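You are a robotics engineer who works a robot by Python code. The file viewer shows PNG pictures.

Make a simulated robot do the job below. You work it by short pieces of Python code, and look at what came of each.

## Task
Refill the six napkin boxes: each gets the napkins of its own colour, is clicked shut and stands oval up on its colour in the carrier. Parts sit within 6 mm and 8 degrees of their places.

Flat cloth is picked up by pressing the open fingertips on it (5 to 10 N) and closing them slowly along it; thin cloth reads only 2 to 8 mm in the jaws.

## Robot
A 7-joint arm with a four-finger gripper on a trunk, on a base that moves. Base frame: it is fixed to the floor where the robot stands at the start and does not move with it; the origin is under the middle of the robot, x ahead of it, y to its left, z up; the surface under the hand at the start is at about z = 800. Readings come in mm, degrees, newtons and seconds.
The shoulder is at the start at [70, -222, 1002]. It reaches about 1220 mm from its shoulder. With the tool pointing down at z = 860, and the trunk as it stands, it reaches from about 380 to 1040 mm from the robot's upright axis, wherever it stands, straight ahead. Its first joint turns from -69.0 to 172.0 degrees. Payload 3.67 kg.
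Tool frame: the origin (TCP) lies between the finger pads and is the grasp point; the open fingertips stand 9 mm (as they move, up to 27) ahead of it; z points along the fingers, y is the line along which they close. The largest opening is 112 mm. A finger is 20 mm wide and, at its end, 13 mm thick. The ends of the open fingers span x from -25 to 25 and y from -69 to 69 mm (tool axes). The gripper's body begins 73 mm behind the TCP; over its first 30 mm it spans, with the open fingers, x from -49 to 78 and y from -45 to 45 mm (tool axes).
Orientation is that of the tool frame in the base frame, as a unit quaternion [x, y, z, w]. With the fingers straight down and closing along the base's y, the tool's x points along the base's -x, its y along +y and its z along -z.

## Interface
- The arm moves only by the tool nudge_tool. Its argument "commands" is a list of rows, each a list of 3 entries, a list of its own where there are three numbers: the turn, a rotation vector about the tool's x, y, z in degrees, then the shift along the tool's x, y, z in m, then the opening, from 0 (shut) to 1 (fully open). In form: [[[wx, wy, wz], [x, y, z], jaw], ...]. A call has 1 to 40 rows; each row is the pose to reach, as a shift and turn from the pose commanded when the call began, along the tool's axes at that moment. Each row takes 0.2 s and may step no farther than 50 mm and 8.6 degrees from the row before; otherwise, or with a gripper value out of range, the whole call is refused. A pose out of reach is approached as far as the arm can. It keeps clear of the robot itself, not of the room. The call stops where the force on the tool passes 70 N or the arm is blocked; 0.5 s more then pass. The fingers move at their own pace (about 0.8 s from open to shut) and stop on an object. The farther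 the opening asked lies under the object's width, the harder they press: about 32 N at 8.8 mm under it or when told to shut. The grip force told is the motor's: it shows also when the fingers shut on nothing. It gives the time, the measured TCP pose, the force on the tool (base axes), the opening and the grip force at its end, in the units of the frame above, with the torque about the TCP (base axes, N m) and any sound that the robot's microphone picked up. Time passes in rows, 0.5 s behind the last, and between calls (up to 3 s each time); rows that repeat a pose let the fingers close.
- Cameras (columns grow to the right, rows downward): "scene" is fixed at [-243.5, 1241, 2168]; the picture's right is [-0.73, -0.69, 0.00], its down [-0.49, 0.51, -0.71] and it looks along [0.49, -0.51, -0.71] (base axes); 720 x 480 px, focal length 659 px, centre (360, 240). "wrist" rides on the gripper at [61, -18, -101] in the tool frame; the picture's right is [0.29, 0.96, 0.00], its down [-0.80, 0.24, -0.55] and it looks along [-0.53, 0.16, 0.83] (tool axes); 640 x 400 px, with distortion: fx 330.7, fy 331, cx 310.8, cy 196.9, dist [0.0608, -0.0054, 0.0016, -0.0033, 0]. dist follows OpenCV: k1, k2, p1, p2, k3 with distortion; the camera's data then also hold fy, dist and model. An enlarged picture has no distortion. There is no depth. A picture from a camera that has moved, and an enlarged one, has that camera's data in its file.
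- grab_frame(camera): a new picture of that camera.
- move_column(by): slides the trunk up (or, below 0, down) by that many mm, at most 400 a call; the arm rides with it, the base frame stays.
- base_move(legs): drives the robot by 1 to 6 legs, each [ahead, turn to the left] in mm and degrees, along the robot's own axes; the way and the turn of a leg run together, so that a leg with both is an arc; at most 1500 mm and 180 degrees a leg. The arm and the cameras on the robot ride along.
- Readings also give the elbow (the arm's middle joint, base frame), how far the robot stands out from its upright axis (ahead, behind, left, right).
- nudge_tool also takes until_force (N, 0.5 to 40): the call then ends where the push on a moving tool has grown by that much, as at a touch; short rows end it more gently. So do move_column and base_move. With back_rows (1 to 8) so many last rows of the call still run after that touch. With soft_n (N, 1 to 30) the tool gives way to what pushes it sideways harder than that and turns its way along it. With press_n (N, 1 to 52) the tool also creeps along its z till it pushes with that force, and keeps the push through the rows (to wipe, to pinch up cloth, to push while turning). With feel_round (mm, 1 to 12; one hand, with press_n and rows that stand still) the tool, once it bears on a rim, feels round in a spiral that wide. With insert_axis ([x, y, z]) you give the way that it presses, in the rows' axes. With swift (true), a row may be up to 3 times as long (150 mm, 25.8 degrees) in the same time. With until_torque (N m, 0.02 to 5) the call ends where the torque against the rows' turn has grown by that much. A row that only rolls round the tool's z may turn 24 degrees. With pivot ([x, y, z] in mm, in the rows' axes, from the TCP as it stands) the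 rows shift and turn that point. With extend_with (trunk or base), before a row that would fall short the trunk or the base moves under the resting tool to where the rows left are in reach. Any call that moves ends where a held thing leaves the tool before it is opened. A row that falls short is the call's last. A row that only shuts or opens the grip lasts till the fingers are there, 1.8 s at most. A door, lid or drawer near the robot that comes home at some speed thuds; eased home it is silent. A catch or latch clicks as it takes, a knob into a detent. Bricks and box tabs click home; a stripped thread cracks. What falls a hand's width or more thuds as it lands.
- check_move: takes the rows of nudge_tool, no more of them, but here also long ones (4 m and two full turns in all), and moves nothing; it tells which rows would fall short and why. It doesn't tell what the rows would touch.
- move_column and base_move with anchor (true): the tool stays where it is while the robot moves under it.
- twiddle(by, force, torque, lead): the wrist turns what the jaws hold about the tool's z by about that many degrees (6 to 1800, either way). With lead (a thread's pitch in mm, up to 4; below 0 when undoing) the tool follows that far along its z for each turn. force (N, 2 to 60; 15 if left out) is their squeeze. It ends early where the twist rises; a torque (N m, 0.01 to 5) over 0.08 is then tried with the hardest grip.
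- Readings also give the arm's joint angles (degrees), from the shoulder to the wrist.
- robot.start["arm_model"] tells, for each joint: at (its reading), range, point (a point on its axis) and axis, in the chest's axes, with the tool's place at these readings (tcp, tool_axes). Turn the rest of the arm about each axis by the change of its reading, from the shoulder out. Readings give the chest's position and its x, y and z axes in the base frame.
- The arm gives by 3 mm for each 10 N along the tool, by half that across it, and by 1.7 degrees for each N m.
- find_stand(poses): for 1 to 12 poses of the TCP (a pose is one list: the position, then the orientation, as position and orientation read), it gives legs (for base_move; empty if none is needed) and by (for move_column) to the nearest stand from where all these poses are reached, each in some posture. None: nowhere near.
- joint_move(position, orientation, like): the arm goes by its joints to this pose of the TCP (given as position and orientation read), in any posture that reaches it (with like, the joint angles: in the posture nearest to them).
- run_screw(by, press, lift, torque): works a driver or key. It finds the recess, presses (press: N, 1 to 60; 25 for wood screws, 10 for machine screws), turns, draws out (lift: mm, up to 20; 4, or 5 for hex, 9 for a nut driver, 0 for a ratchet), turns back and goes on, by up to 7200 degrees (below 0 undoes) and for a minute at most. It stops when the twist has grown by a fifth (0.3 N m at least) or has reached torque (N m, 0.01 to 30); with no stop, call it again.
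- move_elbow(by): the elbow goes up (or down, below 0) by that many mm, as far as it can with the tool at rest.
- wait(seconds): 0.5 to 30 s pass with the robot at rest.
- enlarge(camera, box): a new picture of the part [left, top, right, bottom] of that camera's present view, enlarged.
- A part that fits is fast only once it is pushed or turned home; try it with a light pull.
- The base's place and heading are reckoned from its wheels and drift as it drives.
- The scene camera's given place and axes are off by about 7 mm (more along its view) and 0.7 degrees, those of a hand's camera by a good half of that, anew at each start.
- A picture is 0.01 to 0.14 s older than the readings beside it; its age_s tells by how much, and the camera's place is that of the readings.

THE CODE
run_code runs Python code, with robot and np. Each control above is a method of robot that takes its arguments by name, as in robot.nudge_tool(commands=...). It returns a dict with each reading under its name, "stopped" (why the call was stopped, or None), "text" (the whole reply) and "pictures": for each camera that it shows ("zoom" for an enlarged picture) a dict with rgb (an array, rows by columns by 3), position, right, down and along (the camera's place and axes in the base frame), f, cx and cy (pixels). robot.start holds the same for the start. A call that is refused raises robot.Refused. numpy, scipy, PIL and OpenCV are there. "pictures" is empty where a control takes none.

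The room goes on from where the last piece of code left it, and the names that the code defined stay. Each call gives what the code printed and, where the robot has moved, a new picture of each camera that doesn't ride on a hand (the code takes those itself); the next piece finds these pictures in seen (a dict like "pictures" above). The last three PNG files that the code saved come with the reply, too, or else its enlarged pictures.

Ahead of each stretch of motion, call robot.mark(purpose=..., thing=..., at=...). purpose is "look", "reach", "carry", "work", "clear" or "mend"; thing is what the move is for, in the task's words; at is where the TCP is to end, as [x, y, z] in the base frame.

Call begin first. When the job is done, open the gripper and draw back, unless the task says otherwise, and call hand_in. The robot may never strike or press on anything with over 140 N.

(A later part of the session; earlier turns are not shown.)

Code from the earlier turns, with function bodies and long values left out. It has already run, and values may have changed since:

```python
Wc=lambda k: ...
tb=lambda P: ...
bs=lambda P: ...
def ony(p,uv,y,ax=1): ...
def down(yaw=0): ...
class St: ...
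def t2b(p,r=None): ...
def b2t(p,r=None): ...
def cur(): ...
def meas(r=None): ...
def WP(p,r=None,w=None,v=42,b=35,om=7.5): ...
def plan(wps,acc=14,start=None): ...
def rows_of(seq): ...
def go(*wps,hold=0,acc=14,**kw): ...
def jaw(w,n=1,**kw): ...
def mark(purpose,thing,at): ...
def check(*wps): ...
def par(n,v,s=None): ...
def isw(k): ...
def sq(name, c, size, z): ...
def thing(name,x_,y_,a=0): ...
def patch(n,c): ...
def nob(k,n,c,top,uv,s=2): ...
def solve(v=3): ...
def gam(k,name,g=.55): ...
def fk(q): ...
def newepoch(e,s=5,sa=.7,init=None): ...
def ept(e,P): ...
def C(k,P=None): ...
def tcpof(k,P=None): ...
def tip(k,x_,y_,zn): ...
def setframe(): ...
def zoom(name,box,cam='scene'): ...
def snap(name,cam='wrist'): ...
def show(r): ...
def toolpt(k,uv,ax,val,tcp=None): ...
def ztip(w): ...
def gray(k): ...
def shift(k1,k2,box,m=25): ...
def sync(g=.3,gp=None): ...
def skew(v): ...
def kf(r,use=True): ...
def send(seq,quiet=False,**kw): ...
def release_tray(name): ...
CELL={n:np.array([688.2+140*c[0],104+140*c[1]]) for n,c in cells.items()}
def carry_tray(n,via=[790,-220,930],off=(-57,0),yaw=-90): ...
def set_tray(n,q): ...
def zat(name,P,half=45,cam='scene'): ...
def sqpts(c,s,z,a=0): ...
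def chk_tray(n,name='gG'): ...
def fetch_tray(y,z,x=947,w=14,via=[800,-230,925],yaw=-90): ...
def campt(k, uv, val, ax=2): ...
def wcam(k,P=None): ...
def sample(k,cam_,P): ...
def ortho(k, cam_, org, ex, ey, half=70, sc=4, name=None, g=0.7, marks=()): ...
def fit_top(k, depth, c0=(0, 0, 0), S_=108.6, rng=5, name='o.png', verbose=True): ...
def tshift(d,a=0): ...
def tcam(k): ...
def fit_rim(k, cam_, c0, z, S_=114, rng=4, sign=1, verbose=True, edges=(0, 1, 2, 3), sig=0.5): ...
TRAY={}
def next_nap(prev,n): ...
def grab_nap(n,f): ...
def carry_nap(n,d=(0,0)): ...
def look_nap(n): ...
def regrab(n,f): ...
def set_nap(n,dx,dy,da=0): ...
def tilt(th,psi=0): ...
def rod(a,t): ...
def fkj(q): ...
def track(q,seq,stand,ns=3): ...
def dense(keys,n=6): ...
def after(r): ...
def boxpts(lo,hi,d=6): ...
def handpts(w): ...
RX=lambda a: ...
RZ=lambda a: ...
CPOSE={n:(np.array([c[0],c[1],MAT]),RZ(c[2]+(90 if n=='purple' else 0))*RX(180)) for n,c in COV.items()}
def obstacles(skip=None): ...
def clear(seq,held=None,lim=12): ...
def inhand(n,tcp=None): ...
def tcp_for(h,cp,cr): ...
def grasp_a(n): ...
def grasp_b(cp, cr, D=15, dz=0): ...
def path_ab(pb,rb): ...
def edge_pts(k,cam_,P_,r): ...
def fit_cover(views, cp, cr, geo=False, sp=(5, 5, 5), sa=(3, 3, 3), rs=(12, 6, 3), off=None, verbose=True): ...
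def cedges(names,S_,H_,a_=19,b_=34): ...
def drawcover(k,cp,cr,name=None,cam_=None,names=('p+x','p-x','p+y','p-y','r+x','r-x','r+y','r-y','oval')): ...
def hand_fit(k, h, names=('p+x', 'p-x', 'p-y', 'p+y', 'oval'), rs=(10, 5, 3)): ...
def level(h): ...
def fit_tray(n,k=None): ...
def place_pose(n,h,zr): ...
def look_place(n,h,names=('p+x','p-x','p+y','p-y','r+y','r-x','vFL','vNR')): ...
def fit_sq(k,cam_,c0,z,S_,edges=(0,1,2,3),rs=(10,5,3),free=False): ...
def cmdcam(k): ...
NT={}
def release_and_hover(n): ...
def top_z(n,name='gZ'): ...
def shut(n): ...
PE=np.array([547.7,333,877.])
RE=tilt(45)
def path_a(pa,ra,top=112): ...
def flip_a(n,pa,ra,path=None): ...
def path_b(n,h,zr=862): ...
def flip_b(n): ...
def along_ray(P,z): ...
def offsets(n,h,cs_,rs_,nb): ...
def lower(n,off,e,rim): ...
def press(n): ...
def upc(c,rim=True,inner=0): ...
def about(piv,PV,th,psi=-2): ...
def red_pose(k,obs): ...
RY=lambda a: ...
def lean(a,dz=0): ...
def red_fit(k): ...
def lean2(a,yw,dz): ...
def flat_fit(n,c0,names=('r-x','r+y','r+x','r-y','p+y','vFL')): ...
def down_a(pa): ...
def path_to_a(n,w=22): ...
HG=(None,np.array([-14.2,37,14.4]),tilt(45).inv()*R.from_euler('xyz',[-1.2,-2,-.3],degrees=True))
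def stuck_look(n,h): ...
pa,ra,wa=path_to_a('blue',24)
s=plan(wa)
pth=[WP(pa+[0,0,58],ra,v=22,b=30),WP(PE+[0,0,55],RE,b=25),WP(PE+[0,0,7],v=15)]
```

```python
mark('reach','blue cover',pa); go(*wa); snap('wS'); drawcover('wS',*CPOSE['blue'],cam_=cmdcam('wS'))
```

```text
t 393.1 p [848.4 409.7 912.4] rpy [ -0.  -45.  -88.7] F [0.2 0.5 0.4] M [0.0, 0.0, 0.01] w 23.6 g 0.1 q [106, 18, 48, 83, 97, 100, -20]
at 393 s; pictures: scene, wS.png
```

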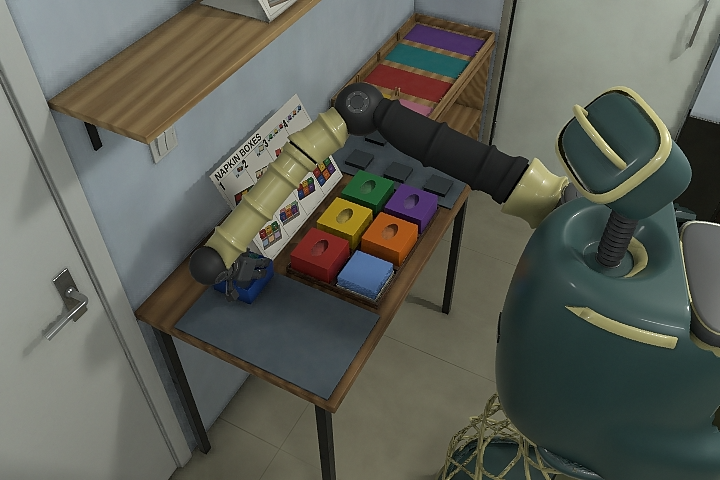

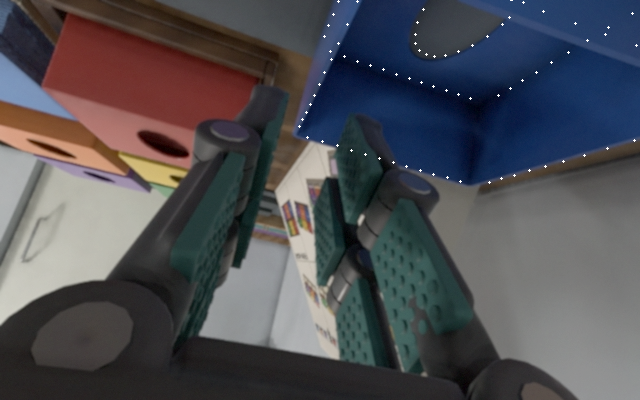

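```python
down_a(pa); flip_a('blue',pa,ra,pth)
```

```text
t 395.3 p [846.8 406.9 871.1] rpy [ -0.  -45.  -88.7] F [-0.   0.9  1.1] M [0.04, -0.03, -0.02] w 23.6 g 0.1 q [104, 17, 47, 82, 96, 97, -19] 
t 395.9 p [848.2 406.2 872.7] rpy [  0.2 -44.7 -88.9] F [ 0.5 -0.7  0.9] M [0.01, -0.19, -0.03] w 2.4 g 27.9 q [104, 17, 47, 82, 96, 97, -19] ['mean force: [0.44, 0.03, 0.35]']
t 400.6 p [546.4 333.3 885.6] rpy [ -0.   45.1 -90.2] F [-0.3 -0.5 -1.6] M [-0.05, 0.03, 0.04] w 2.1 g 28.0 q [99, 78, 55, 138, 89, 29, -24] 
t 401.9 p [546.2 333.6 877.3] rpy [ -0.1  45.3 -90. ] F [ 0.7 -0.1  1.3] M [0.03, -0.02, 0.02] w 2.1 g 27.6 q [99, 78, 55, 138, 89, 28, -24] ['stopped in row 4: the force on the tool changed by as much as was asked; the commanded pose now lies on the ro']
cover fit d [-1.08, 3.11, 0.0] rot [-0.33, -0.01, 0.06] geo [117.05, 57.76, 18.91, 33.97] off [0. 0. 0.] inl 169 / 192
t 406.6 p [565.5 444.9 890.8] rpy [ -0.1 -45.1 -90.3] F [ 0.3 -0.6 -0.3] M [0.01, 0.01, 0.02] w 59.5 g 0.2 q [107, 15, 52, 114, 107, 97, 15] 
cover fit d [0.58, 1.92, 0.9] rot [0.56, -0.07, -1.28] geo [117.05, 57.76, 18.91, 33.97] off [0. 0. 0.] inl 82 / 109
[604.3 398.3 867.4] [-0.7 -0.1  0.6]
at 407 s; pictures: scene, gT.png, wU1.png, b.png
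```

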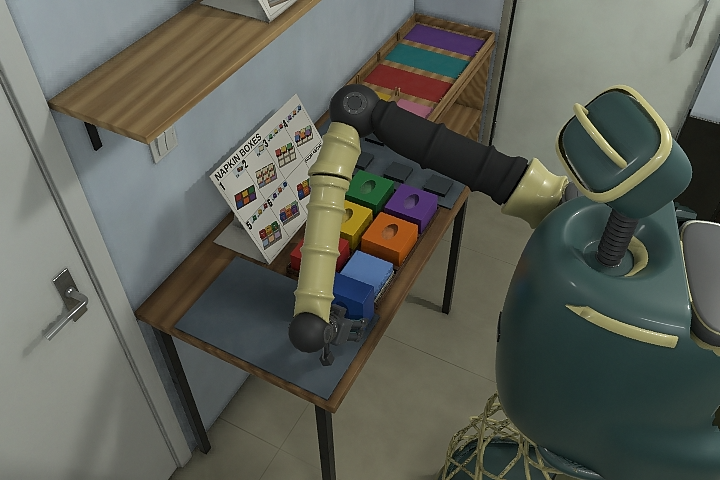

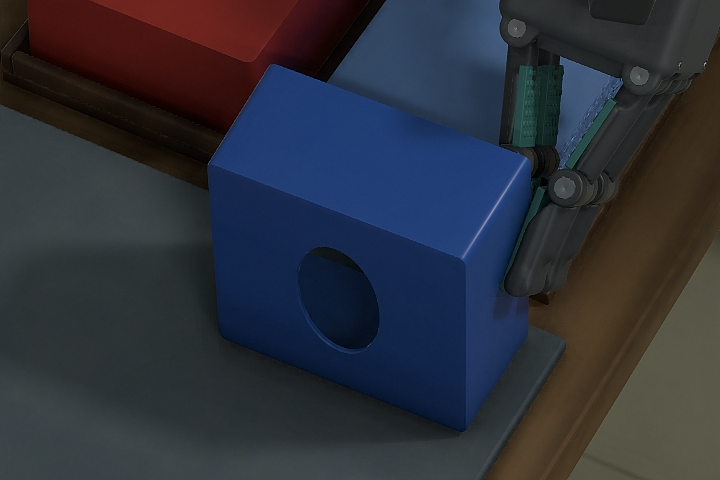

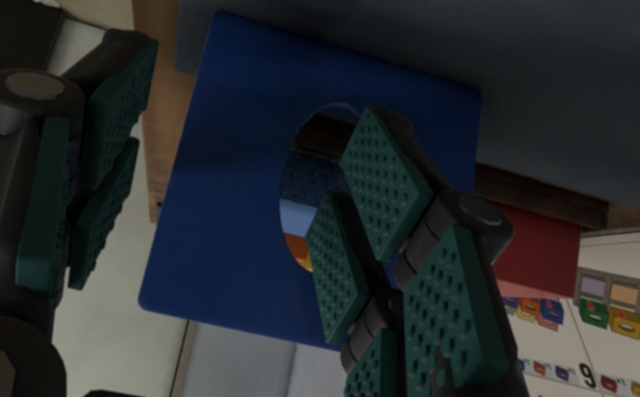

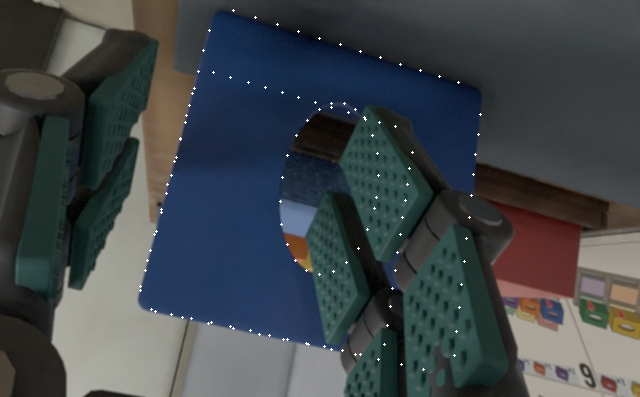

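```python
h,cs_,rs_=flip_b('blue'); a,b,e,rim=offsets('blue',h,cs_,rs_,())
```

```text
t 408.1 p [567.8 420.2 866.2] rpy [ -0.2 -45.  -90.3] F [-0.1  0.2 -0.2] M [-0.01, 0.01, -0.01] w 59.5 g 0.0 q [106, 16, 50, 116, 104, 95, 15] 
t 408.9 p [568.3 418.5 868.6] rpy [ -0.6 -45.1 -90.1] F [-0.9  1.   1. ] M [0.01, 0.08, -0.01] w 41.7 g 24.8 q [106, 16, 50, 116, 104, 95, 15] ['mean force: [-0.67, -0.33, 0.94]']
rows 20 clear
t 413.5 p [584.  244.3 939.3] rpy [ -2.8  46.1 -91.5] F [ 0.7  0.7 -1. ] M [0.04, 0.04, -0.01] w 41.7 g 25.1 q [113, 90, 52, 134, 114, 44, -47] 
cover fit d [0.76, 0.05, 0.51] rot [-0.64, -0.5, 0.24] geo [117.05, 57.76, 18.91, 33.97] off [0. 0. 0.] inl 77 / 104
in hand [-13.4  37.1  14.9] [-1.7 -2.3 -0.9]
by hand [618.9 247.7 919.9] [-0.5 -0.3 -0.5]
cover fit d [4.07, -4.56, -3.84] rot [-0.01, 0.33, -0.12] geo [117.05, 57.76, 18.91, 33.97] off [0. 0. 0.] inl 146 / 162
by scene [623.  243.1 916. ] [-0.5  0.  -0.6] rim centre [622.9 242.6 858. ] tray [618.7 246.9   0.1]
rim offset by wrist [0.5 0.2] by scene [ 2.6 -1.2] lean [-0.5 -0.1 -0.7]
at 413 s; pictures: scene, gX.png, a.png, wX.png
```

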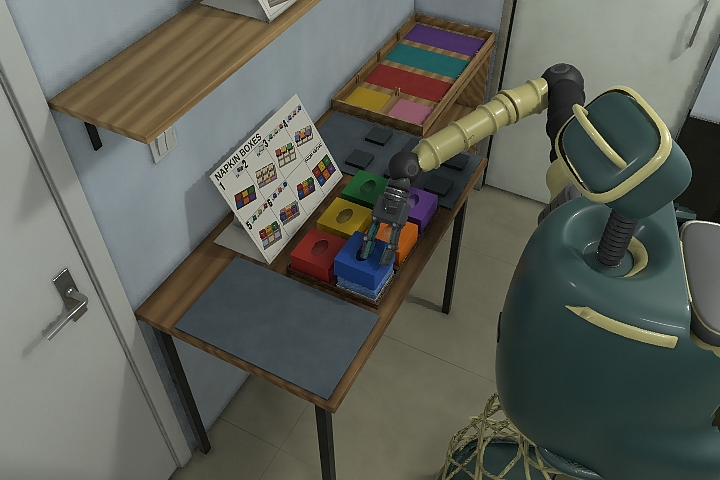

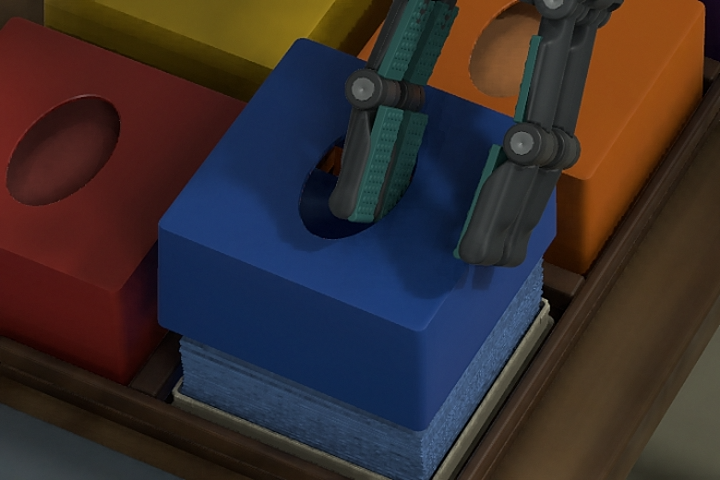

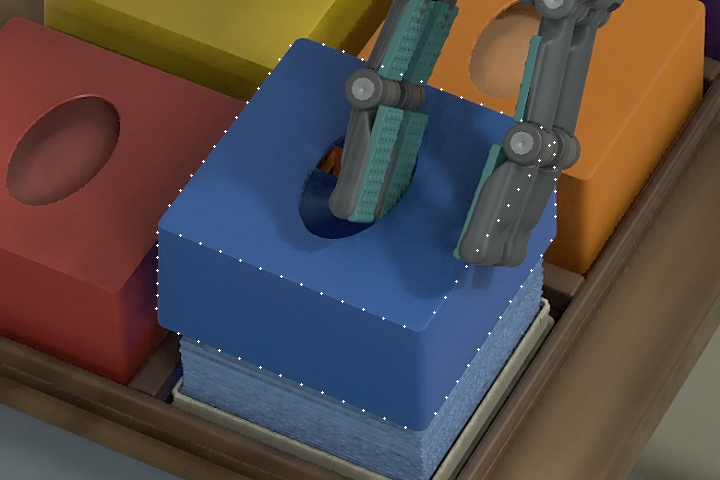

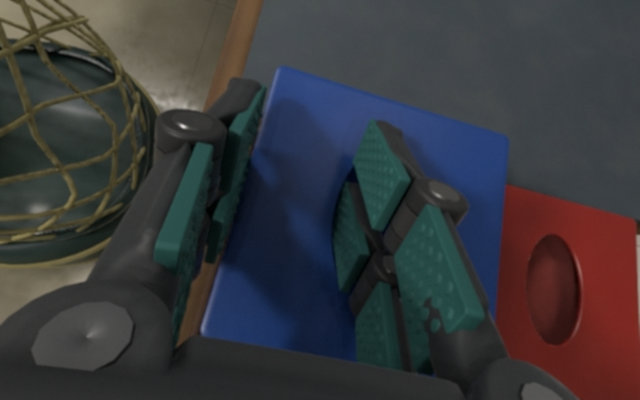

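```python
zat('gR',[*TRAY['red'][:2],850],half=55)
cpR,crR,_=fit_cover([('gR',tcam('gR'),['p+x','p+y','p-y','oval'])],*CPOSE['red'],sp=(5,5,.3),sa=(1,1,2),rs=(12,6,3))
print('red scene',cpR,along_ray(cpR,868.5),crR.as_euler('xyz',degrees=True),TRAY['red'])
drawcover('gR',cpR,crR,'a')
cpW,crW,_=fit_cover([('wX',cmdcam('wX'),['p+y','p+x','oval'])],*CPOSE['red'],sp=(5,5,.1),sa=(.3,.3,2),rs=(12,6,3))
print('red wrist',cpW,crW.as_euler('xyz',degrees=True)); drawcover('wX',cpW,crW,'b',cam_=cmdcam('wX'))
```

```text
cover fit d [-0.74, 1.49, -0.07] rot [0.3, -0.0, 0.29] geo [117.05, 57.76, 18.91, 33.97] off [0. 0. 0.] inl 109 / 120
red scene [757.9 245.8 868.4] [757.9 245.9 868.5] [ 0.3 -0.   0.3] [758.6 244.3   0.  113.5 113.5]
cover fit d [-0.55, 3.23, -2.9] rot [0.55, 0.58, 0.47] geo [117.05, 57.76, 18.91, 33.97] off [0. 0. 0.] inl 71 / 77
red wrist [758.1 247.5 865.6] [0.5 0.6 0.5]
at 413 s; pictures: gR.png, a.png, b.png
```

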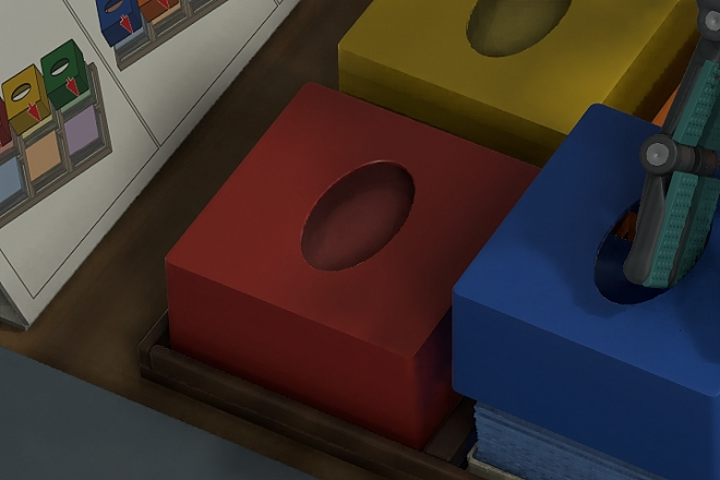

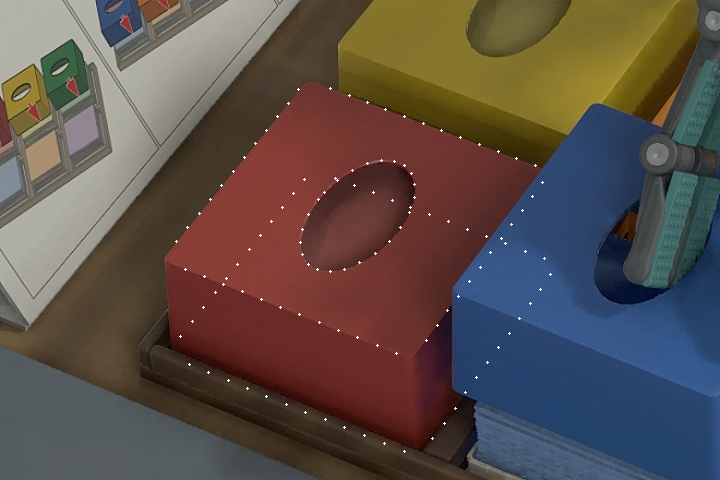

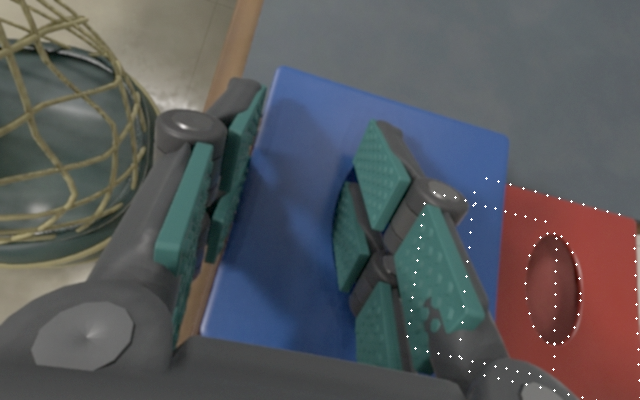

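```python
print(NT['blue'],TRAY['blue'],CELL['blue'])
zr=lower('blue',np.array([2.3,-0.5]),e,rim)
```

```text
[619.  246.7  -0.1 108.5] [618.7 246.9   0.1 113.6 113.5] [618.2 244. ]
t 416.4 p [581.4 246.  892.6] rpy [ -3.4  46.5 -91.3] F [-0.5  0.   0.1] M [-0.01, 0.02, 0.01] w 41.7 g 24.8 q [110, 88, 48, 132, 114, 38, -52] ['stopped in row 12: the force on the tool changed by as much as was asked; the commanded pose now lies on the r']
rim z about 813.3
at 416 s; pictures: scene, gY.png
```

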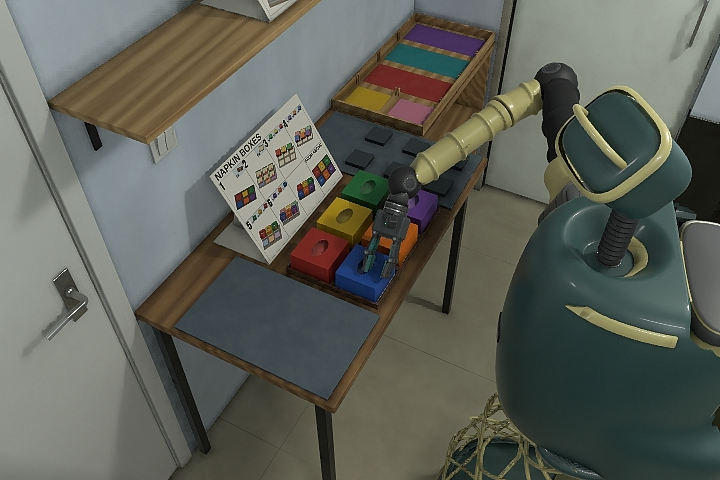

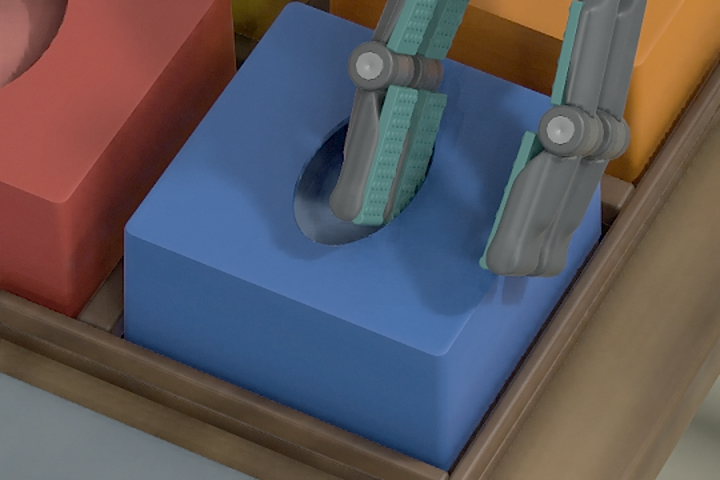

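```python
r=press('blue'); print(r['text'][-500:])
```

```text
t 419.9 p [618.  245.8 898.2] rpy [ -0.2   0.3 -90.3] F [ 0.2  0.3 -0.1] M [-0.0, 0.02, 0.0] w 56.1 g 0.0 q [116, 65, 49, 132, 87, 70, -11] 
t 421.8 p [617.4 246.3 893.2] rpy [  0.    0.  -90.2] F [2.  1.  4.1] M [-0.01, -0.02, 0.0] w 56.1 g 0.1 q [116, 64, 48, 132, 86, 69, -10] ['heard: snap', 'stopped in row 6: the force on the tool changed by as much as was asked; the commanded pose now lies on the ro']
: [523.0, -44.9, 1286.3]
joints allow a turn about the tool's z of: [180.0, -160.0]
trunk travel left (down, up): [-646.0, 194.0]
robot x, y, heading: [-93.3, 371.8, 31.7]
stands out: [595.0, 280.0, 300.0, 771.0]
chest position: [-91.8, 373.3, 1198.2]
chest axes: [[0.851, 0.5251, 0.0001], [-0.5251, 0.851, 0.0004], [0.0001, -0.0004, 1.0]]
heard: snap
stopped in row 6: the force on the tool changed by as much as was asked; the commanded pose now lies on the row's line, as far along as the tool got
at 422 s; pictures: scene, gZ0.png, gZ2.png
```

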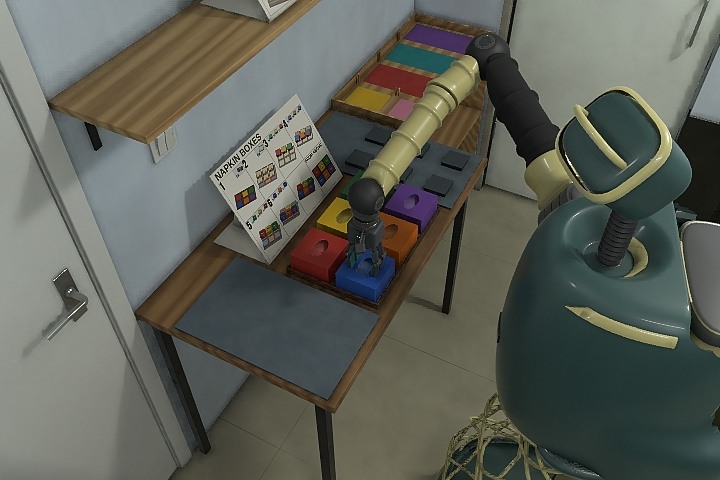

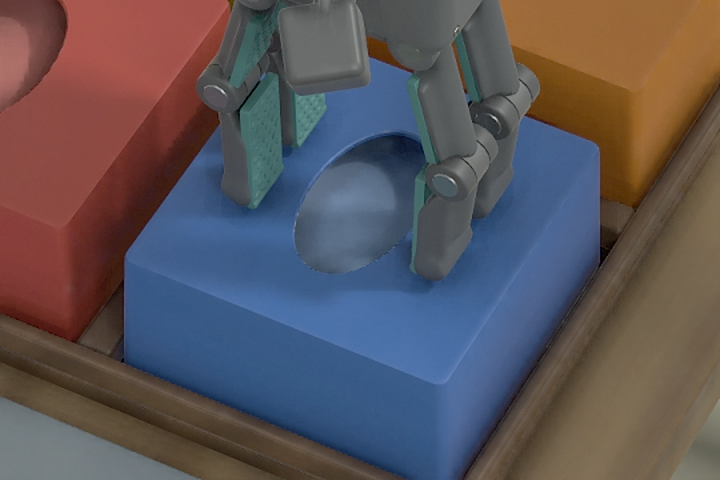

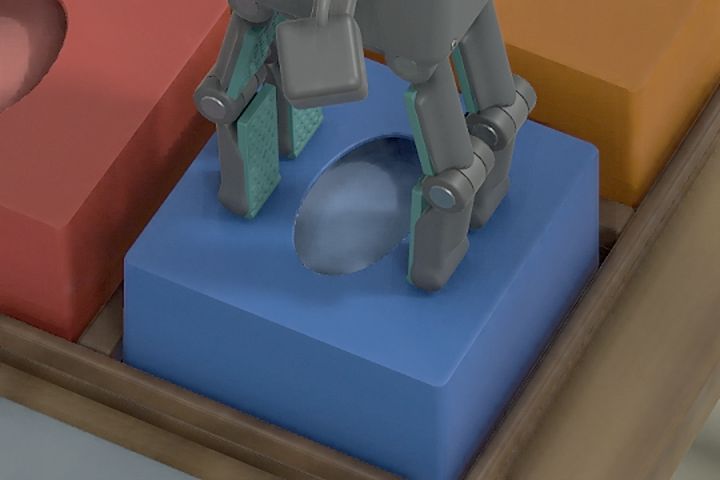

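```python
p,r_=cur()
wz=[WP(p+[0,0,45],r_,70,v=25,b=25),WP([560,200,1050],r_,112)]
clear(plan(wz)[1:]); 
rr=check(*wz)
```

```text
rows 6 clear
every row is in reach
at 422 s; pictures: scene
```

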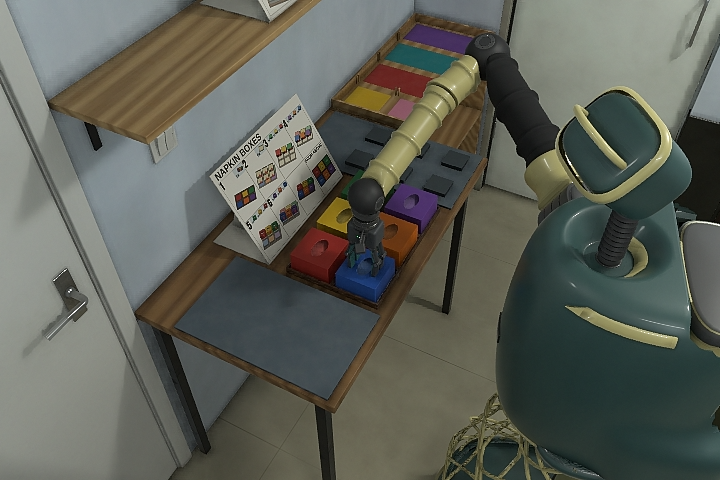

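```python
wz=[WP(p+[0,0,45],r_,70,v=25,b=25),WP([500,250,1020],r_,112)]
clear(plan(wz)[1:]); check(*wz)
mark('clear','blue box',[500,250,1020]); go(*wz)
zat('gF',[690,100,850],half=190); gam('gF','f1.png',.75)
zat('gS',[930,190,900],half=170); gam('gS','f2.png',.8)
```

```text
rows 7 clear
would fall short: row 6, 7, 8 (row 6: joint 4 at its end (1 is at the shoulder); short by 7.0 mm and 0.0 degrees; the last pose is in reach with the trunk moved by -100.0 mm; with extend_with the robot looks for a place from which the rows are in reach)
commanded pose reset
t 423.5 p [ 526.9  248.4 1003.4] rpy [ -0.    0.3 -90.1] F [-0.3 -0.2  0.1] M [-0.01, -0.04, 0.04] w 104.4 g 0.1 q [128, 69, 53, 144, 97, 79, -4] ['out of reach, approached as far as the arm can: row 6 (row 6: joint 4 at its end (1 is at the shoulder); short']
at 424 s; pictures: scene, f1.png, gS.png, f2.png
```

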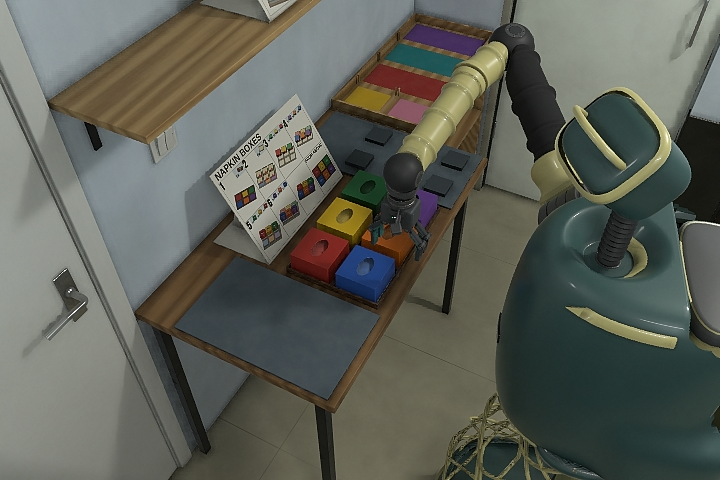

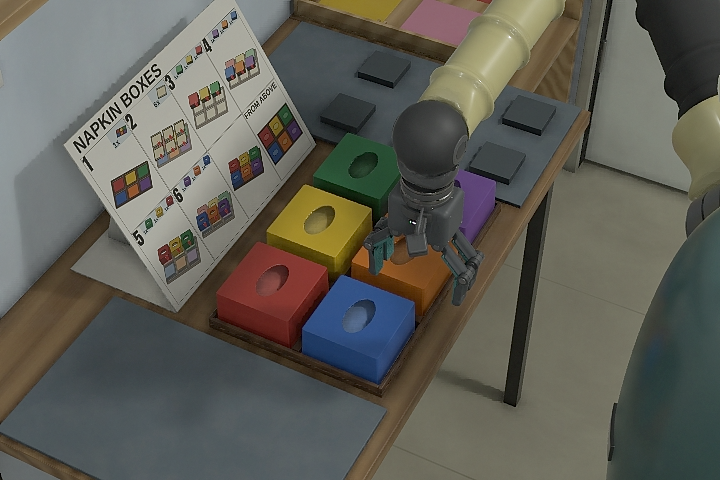

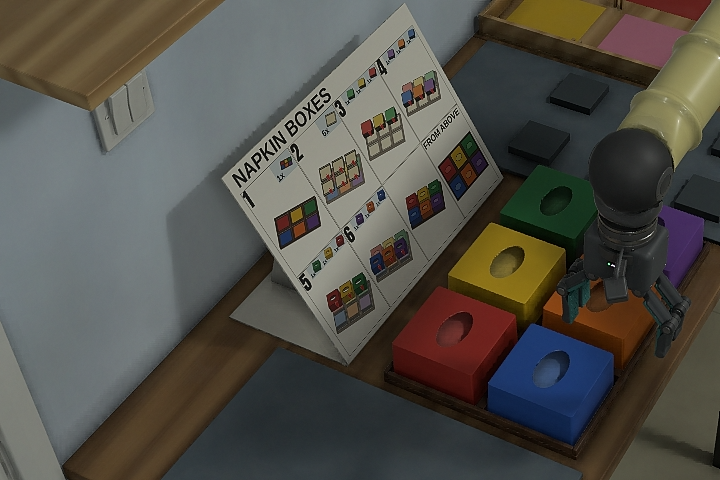

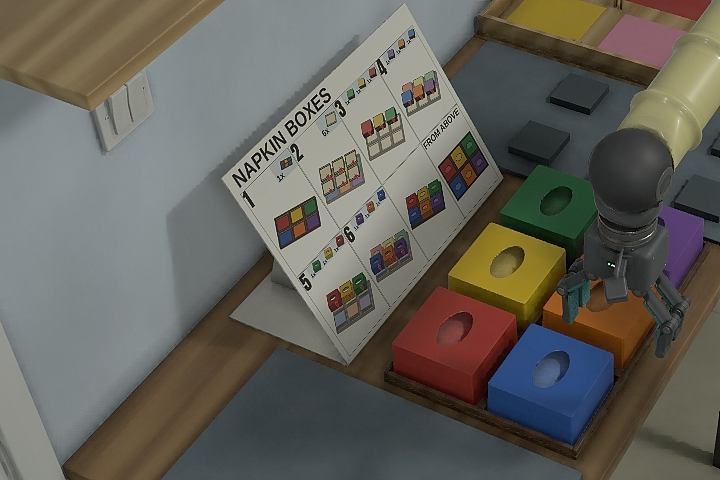

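```python
for n,names in dict(green=['p+x','p+y','p-y','oval'],yellow=['p+x','p-x','p+y','p-y','oval'],red=['p+x','p-x','p+y','p-y','oval'],blue=['p+x','p-x','p+y','p-y','oval']).items():
    k='gF'+n; zat(k,[*TRAY[n][:2],850],half=50)
    cp,cr,_=fit_cover([(k,tcam(k),names)],*CPOSE[n],sp=(5,5,.3),sa=(2,2,2),rs=(12,6,3),verbose=False)
    print(n,along_ray(cp,867.5)[:2]-TRAY[n][:2],cr.as_euler('xyz',degrees=True))
snap('wF')
for n in ['blue','orange','purple','yellow','red','green']:
    try:
        cp,cr,_=fit_cover([('wF',cmdcam('wF'),['p+x','p-x','p+y','p-y','oval'])],*CPOSE[n],sp=(5,5,5),sa=(2,2,2),rs=(8,4,2))
        print(n,cp,cr.as_euler('xyz',degrees=True))
    except Exception as ex: print(n,ex)
gam('wF','w.png',.7)
```

```text
green [-1.2  1.6] [ 0.5 -0.1  0.3]
yellow [-0.1  1.2] [ 0.1  0.1 -0.3]
red [-0.1  0.8] [0.1 0.1 0.2]
blue [-0.2  0.4] [0.2 0.2 0.1]
cover fit d [-3.45, 3.07, 2.2] rot [-0.63, 1.35, -0.48] geo [117.05, 57.76, 18.91, 33.97] off [0. 0. 0.] inl 128 / 130
blue [615.2 250.  870.7] [-0.6  1.3 -0.5]
cover fit d [-10.69, 13.82, 13.42] rot [3.9, 0.35, -0.26] geo [117.05, 57.76, 18.91, 33.97] off [0. 0. 0.] inl 119 / 131
orange [607.2 115.8 881.9] [ 3.9  0.4 -0.2]
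cover fit d [-8.64, 17.89, 5.21] rot [5.22, -2.58, 4.24] geo [117.05, 57.76, 18.91, 33.97] off [0. 0. 0.] inl 97 / 106
purple [608.9 -18.9 873.7] [ 5.1 -2.8  4.1]
cover fit d [-5.78, 3.73, 3.07] rot [3.97, 0.39, 0.88] geo [117.05, 57.76, 18.91, 33.97] off [0. 0. 0.] inl 80 / 85
yellow [752.5 108.6 871.6] [4.  0.4 0.9]
cover fit d [-4.06, 3.57, -0.73] rot [-1.1, 1.18, -1.0] geo [117.05, 57.76, 18.91, 33.97] off [0. 0. 0.] inl 94 / 98
red [754.6 247.9 867.8] [-1.1  1.2 -1. ]
cover fit d [15.25, -20.8, -21.02] rot [2.91, -5.52, 0.85] geo [117.05, 57.76, 18.91, 33.97] off [0. 0. 0.] inl 95 / 100
green [772.7 -54.9 847.5] [ 2.9 -5.5  0.7]
at 424 s; pictures: gFblue.png, wF.png, w.png
```

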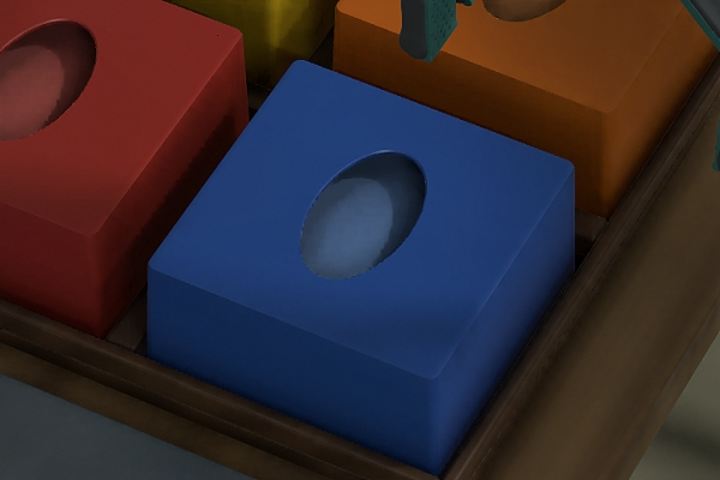

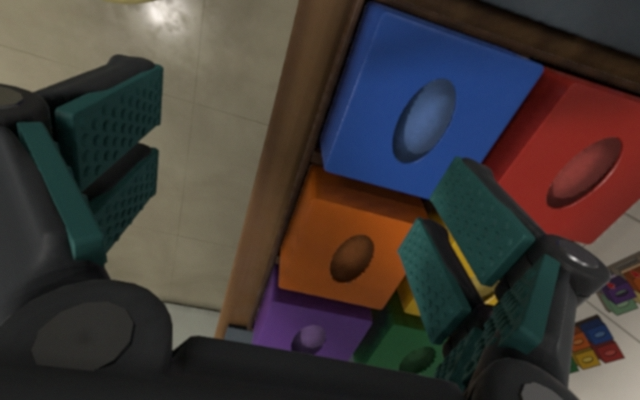

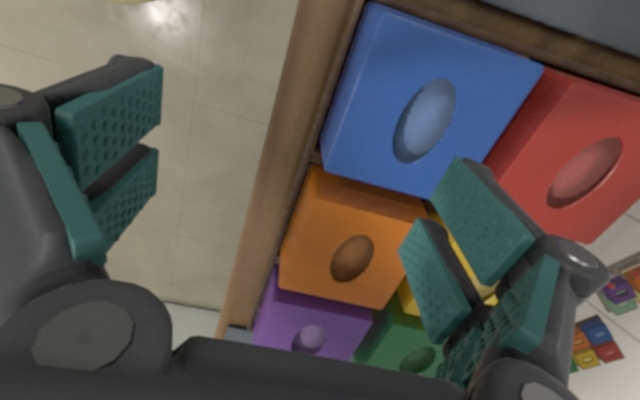

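```python
zoom('wG',[220,130,460,370],'wrist'); gam('wG','w.png',.7)
for n,names in dict(orange=['p+y','p-x','p+x'],purple=['p-x','p-y']).items():
    k='gF'+n; zat(k,[*TRAY[n][:2],850],half=50)
    cp,cr,_=fit_cover([(k,tcam(k),names)],np.r_[TRAY[n][:2],867.5],RZ(0),sp=(5,5,.3),sa=(1,1,2),rs=(12,6,3))
    print(n,along_ray(cp,867.5)[:2]-TRAY[n][:2],along_ray(cp,867.5)[:2]-CELL[n],cr.as_euler('xyz',degrees=True)); drawcover(k,cp,cr,'z'+n,names=names)
```

```text
cover fit d [1.56, -3.05, 0.01] rot [-4.34, -0.66, 0.19] geo [117.05, 57.76, 18.91, 33.97] off [0. 0. 0.] inl 42 / 62
orange [ 1.6 -3.1] [ 1.3 -5.1] [-4.3 -0.7  0.2]
cover fit d [-0.99, 1.26, -0.01] rot [0.12, 0.2, 0.08] geo [117.05, 57.76, 18.91, 33.97] off [0. 0. 0.] inl 37 / 38
purple [-1.   1.3] [-1.7  0.5] [0.1 0.2 0.1]
at 424 s; pictures: zorange.png, gFpurple.png, zpurple.png
```

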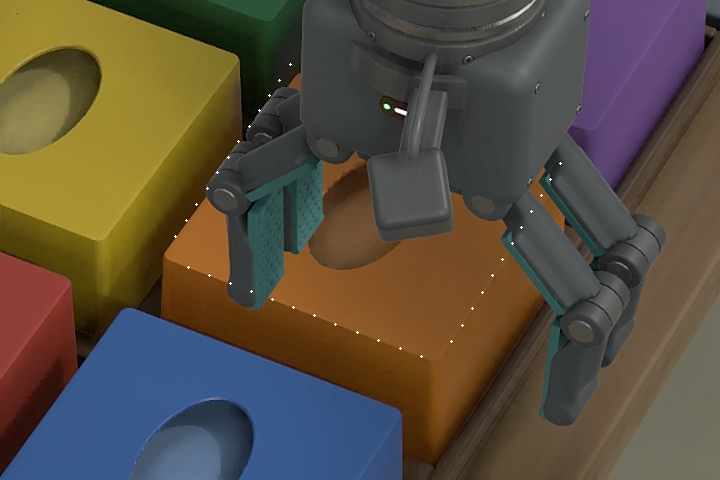

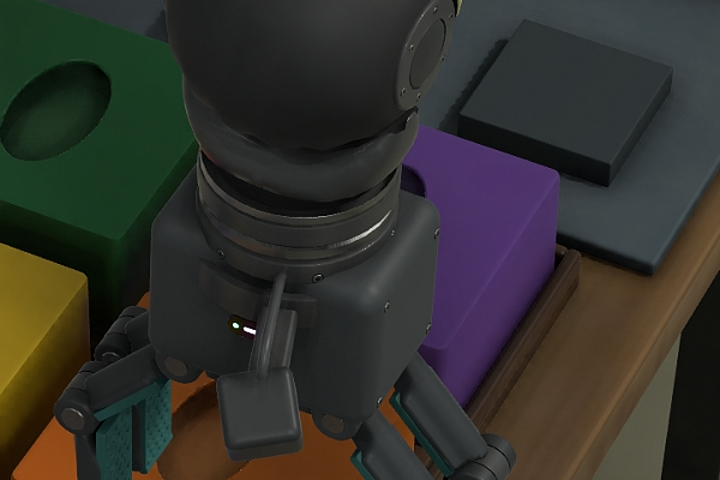

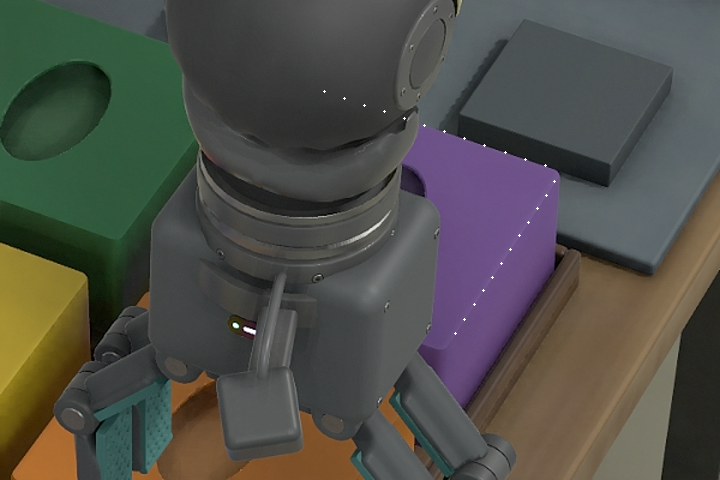

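```python
n='orange'
cp,cr,_=fit_cover([('gForange',tcam('gForange'),['p+y','p-x','oval']),('gX',tcam('gX'),['p-x','oval']),('g0',tcam('g0'),['p+y','p-x','p-y','p+x'])],np.r_[TRAY[n][:2]+[-.2,.8],867.5],RZ(0),sp=(5,5,.3),sa=(1,1,2),rs=(4,3,2))
print(along_ray(cp,867.5)[:2]-TRAY[n][:2],cr.as_euler('xyz',degrees=True))
drawcover('gForange',np.r_[TRAY[n][:2]+[-.2,.8],867.5],RZ(0),'zo',names=('p+x','p-x','p+y','p-y','oval'))
drawcover('gX',np.r_[TRAY[n][:2]+[-.2,.8],867.5],RZ(0),'zo2',names=('p+x','p-x','p+y','p-y','oval'))
```

```text
cover fit d [0.02, -0.49, -0.06] rot [-0.13, 0.31, -0.56] geo [117.05, 57.76, 18.91, 33.97] off [0. 0. 0.] inl 207 / 222
[-0.2  0.4] [-0.1  0.3 -0.6]
at 424 s; pictures: zo.png, zo2.png
```

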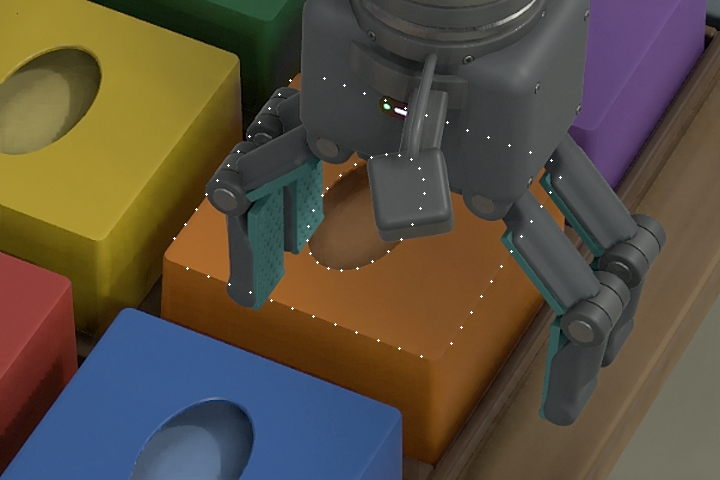

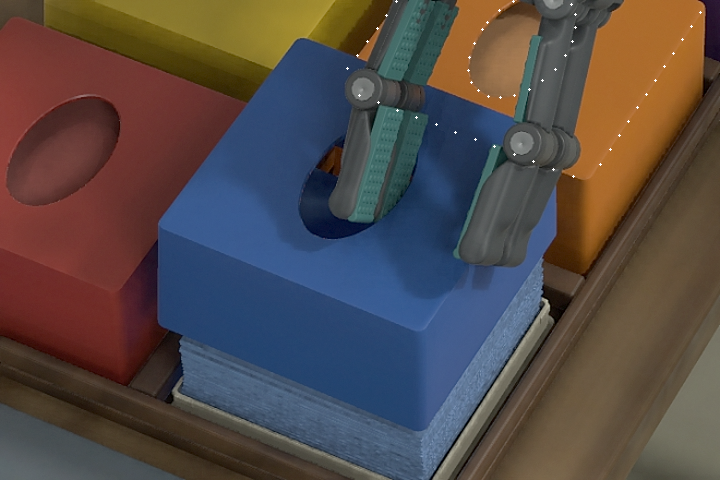

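Request:
hand_in()

```text
Handed in.
```

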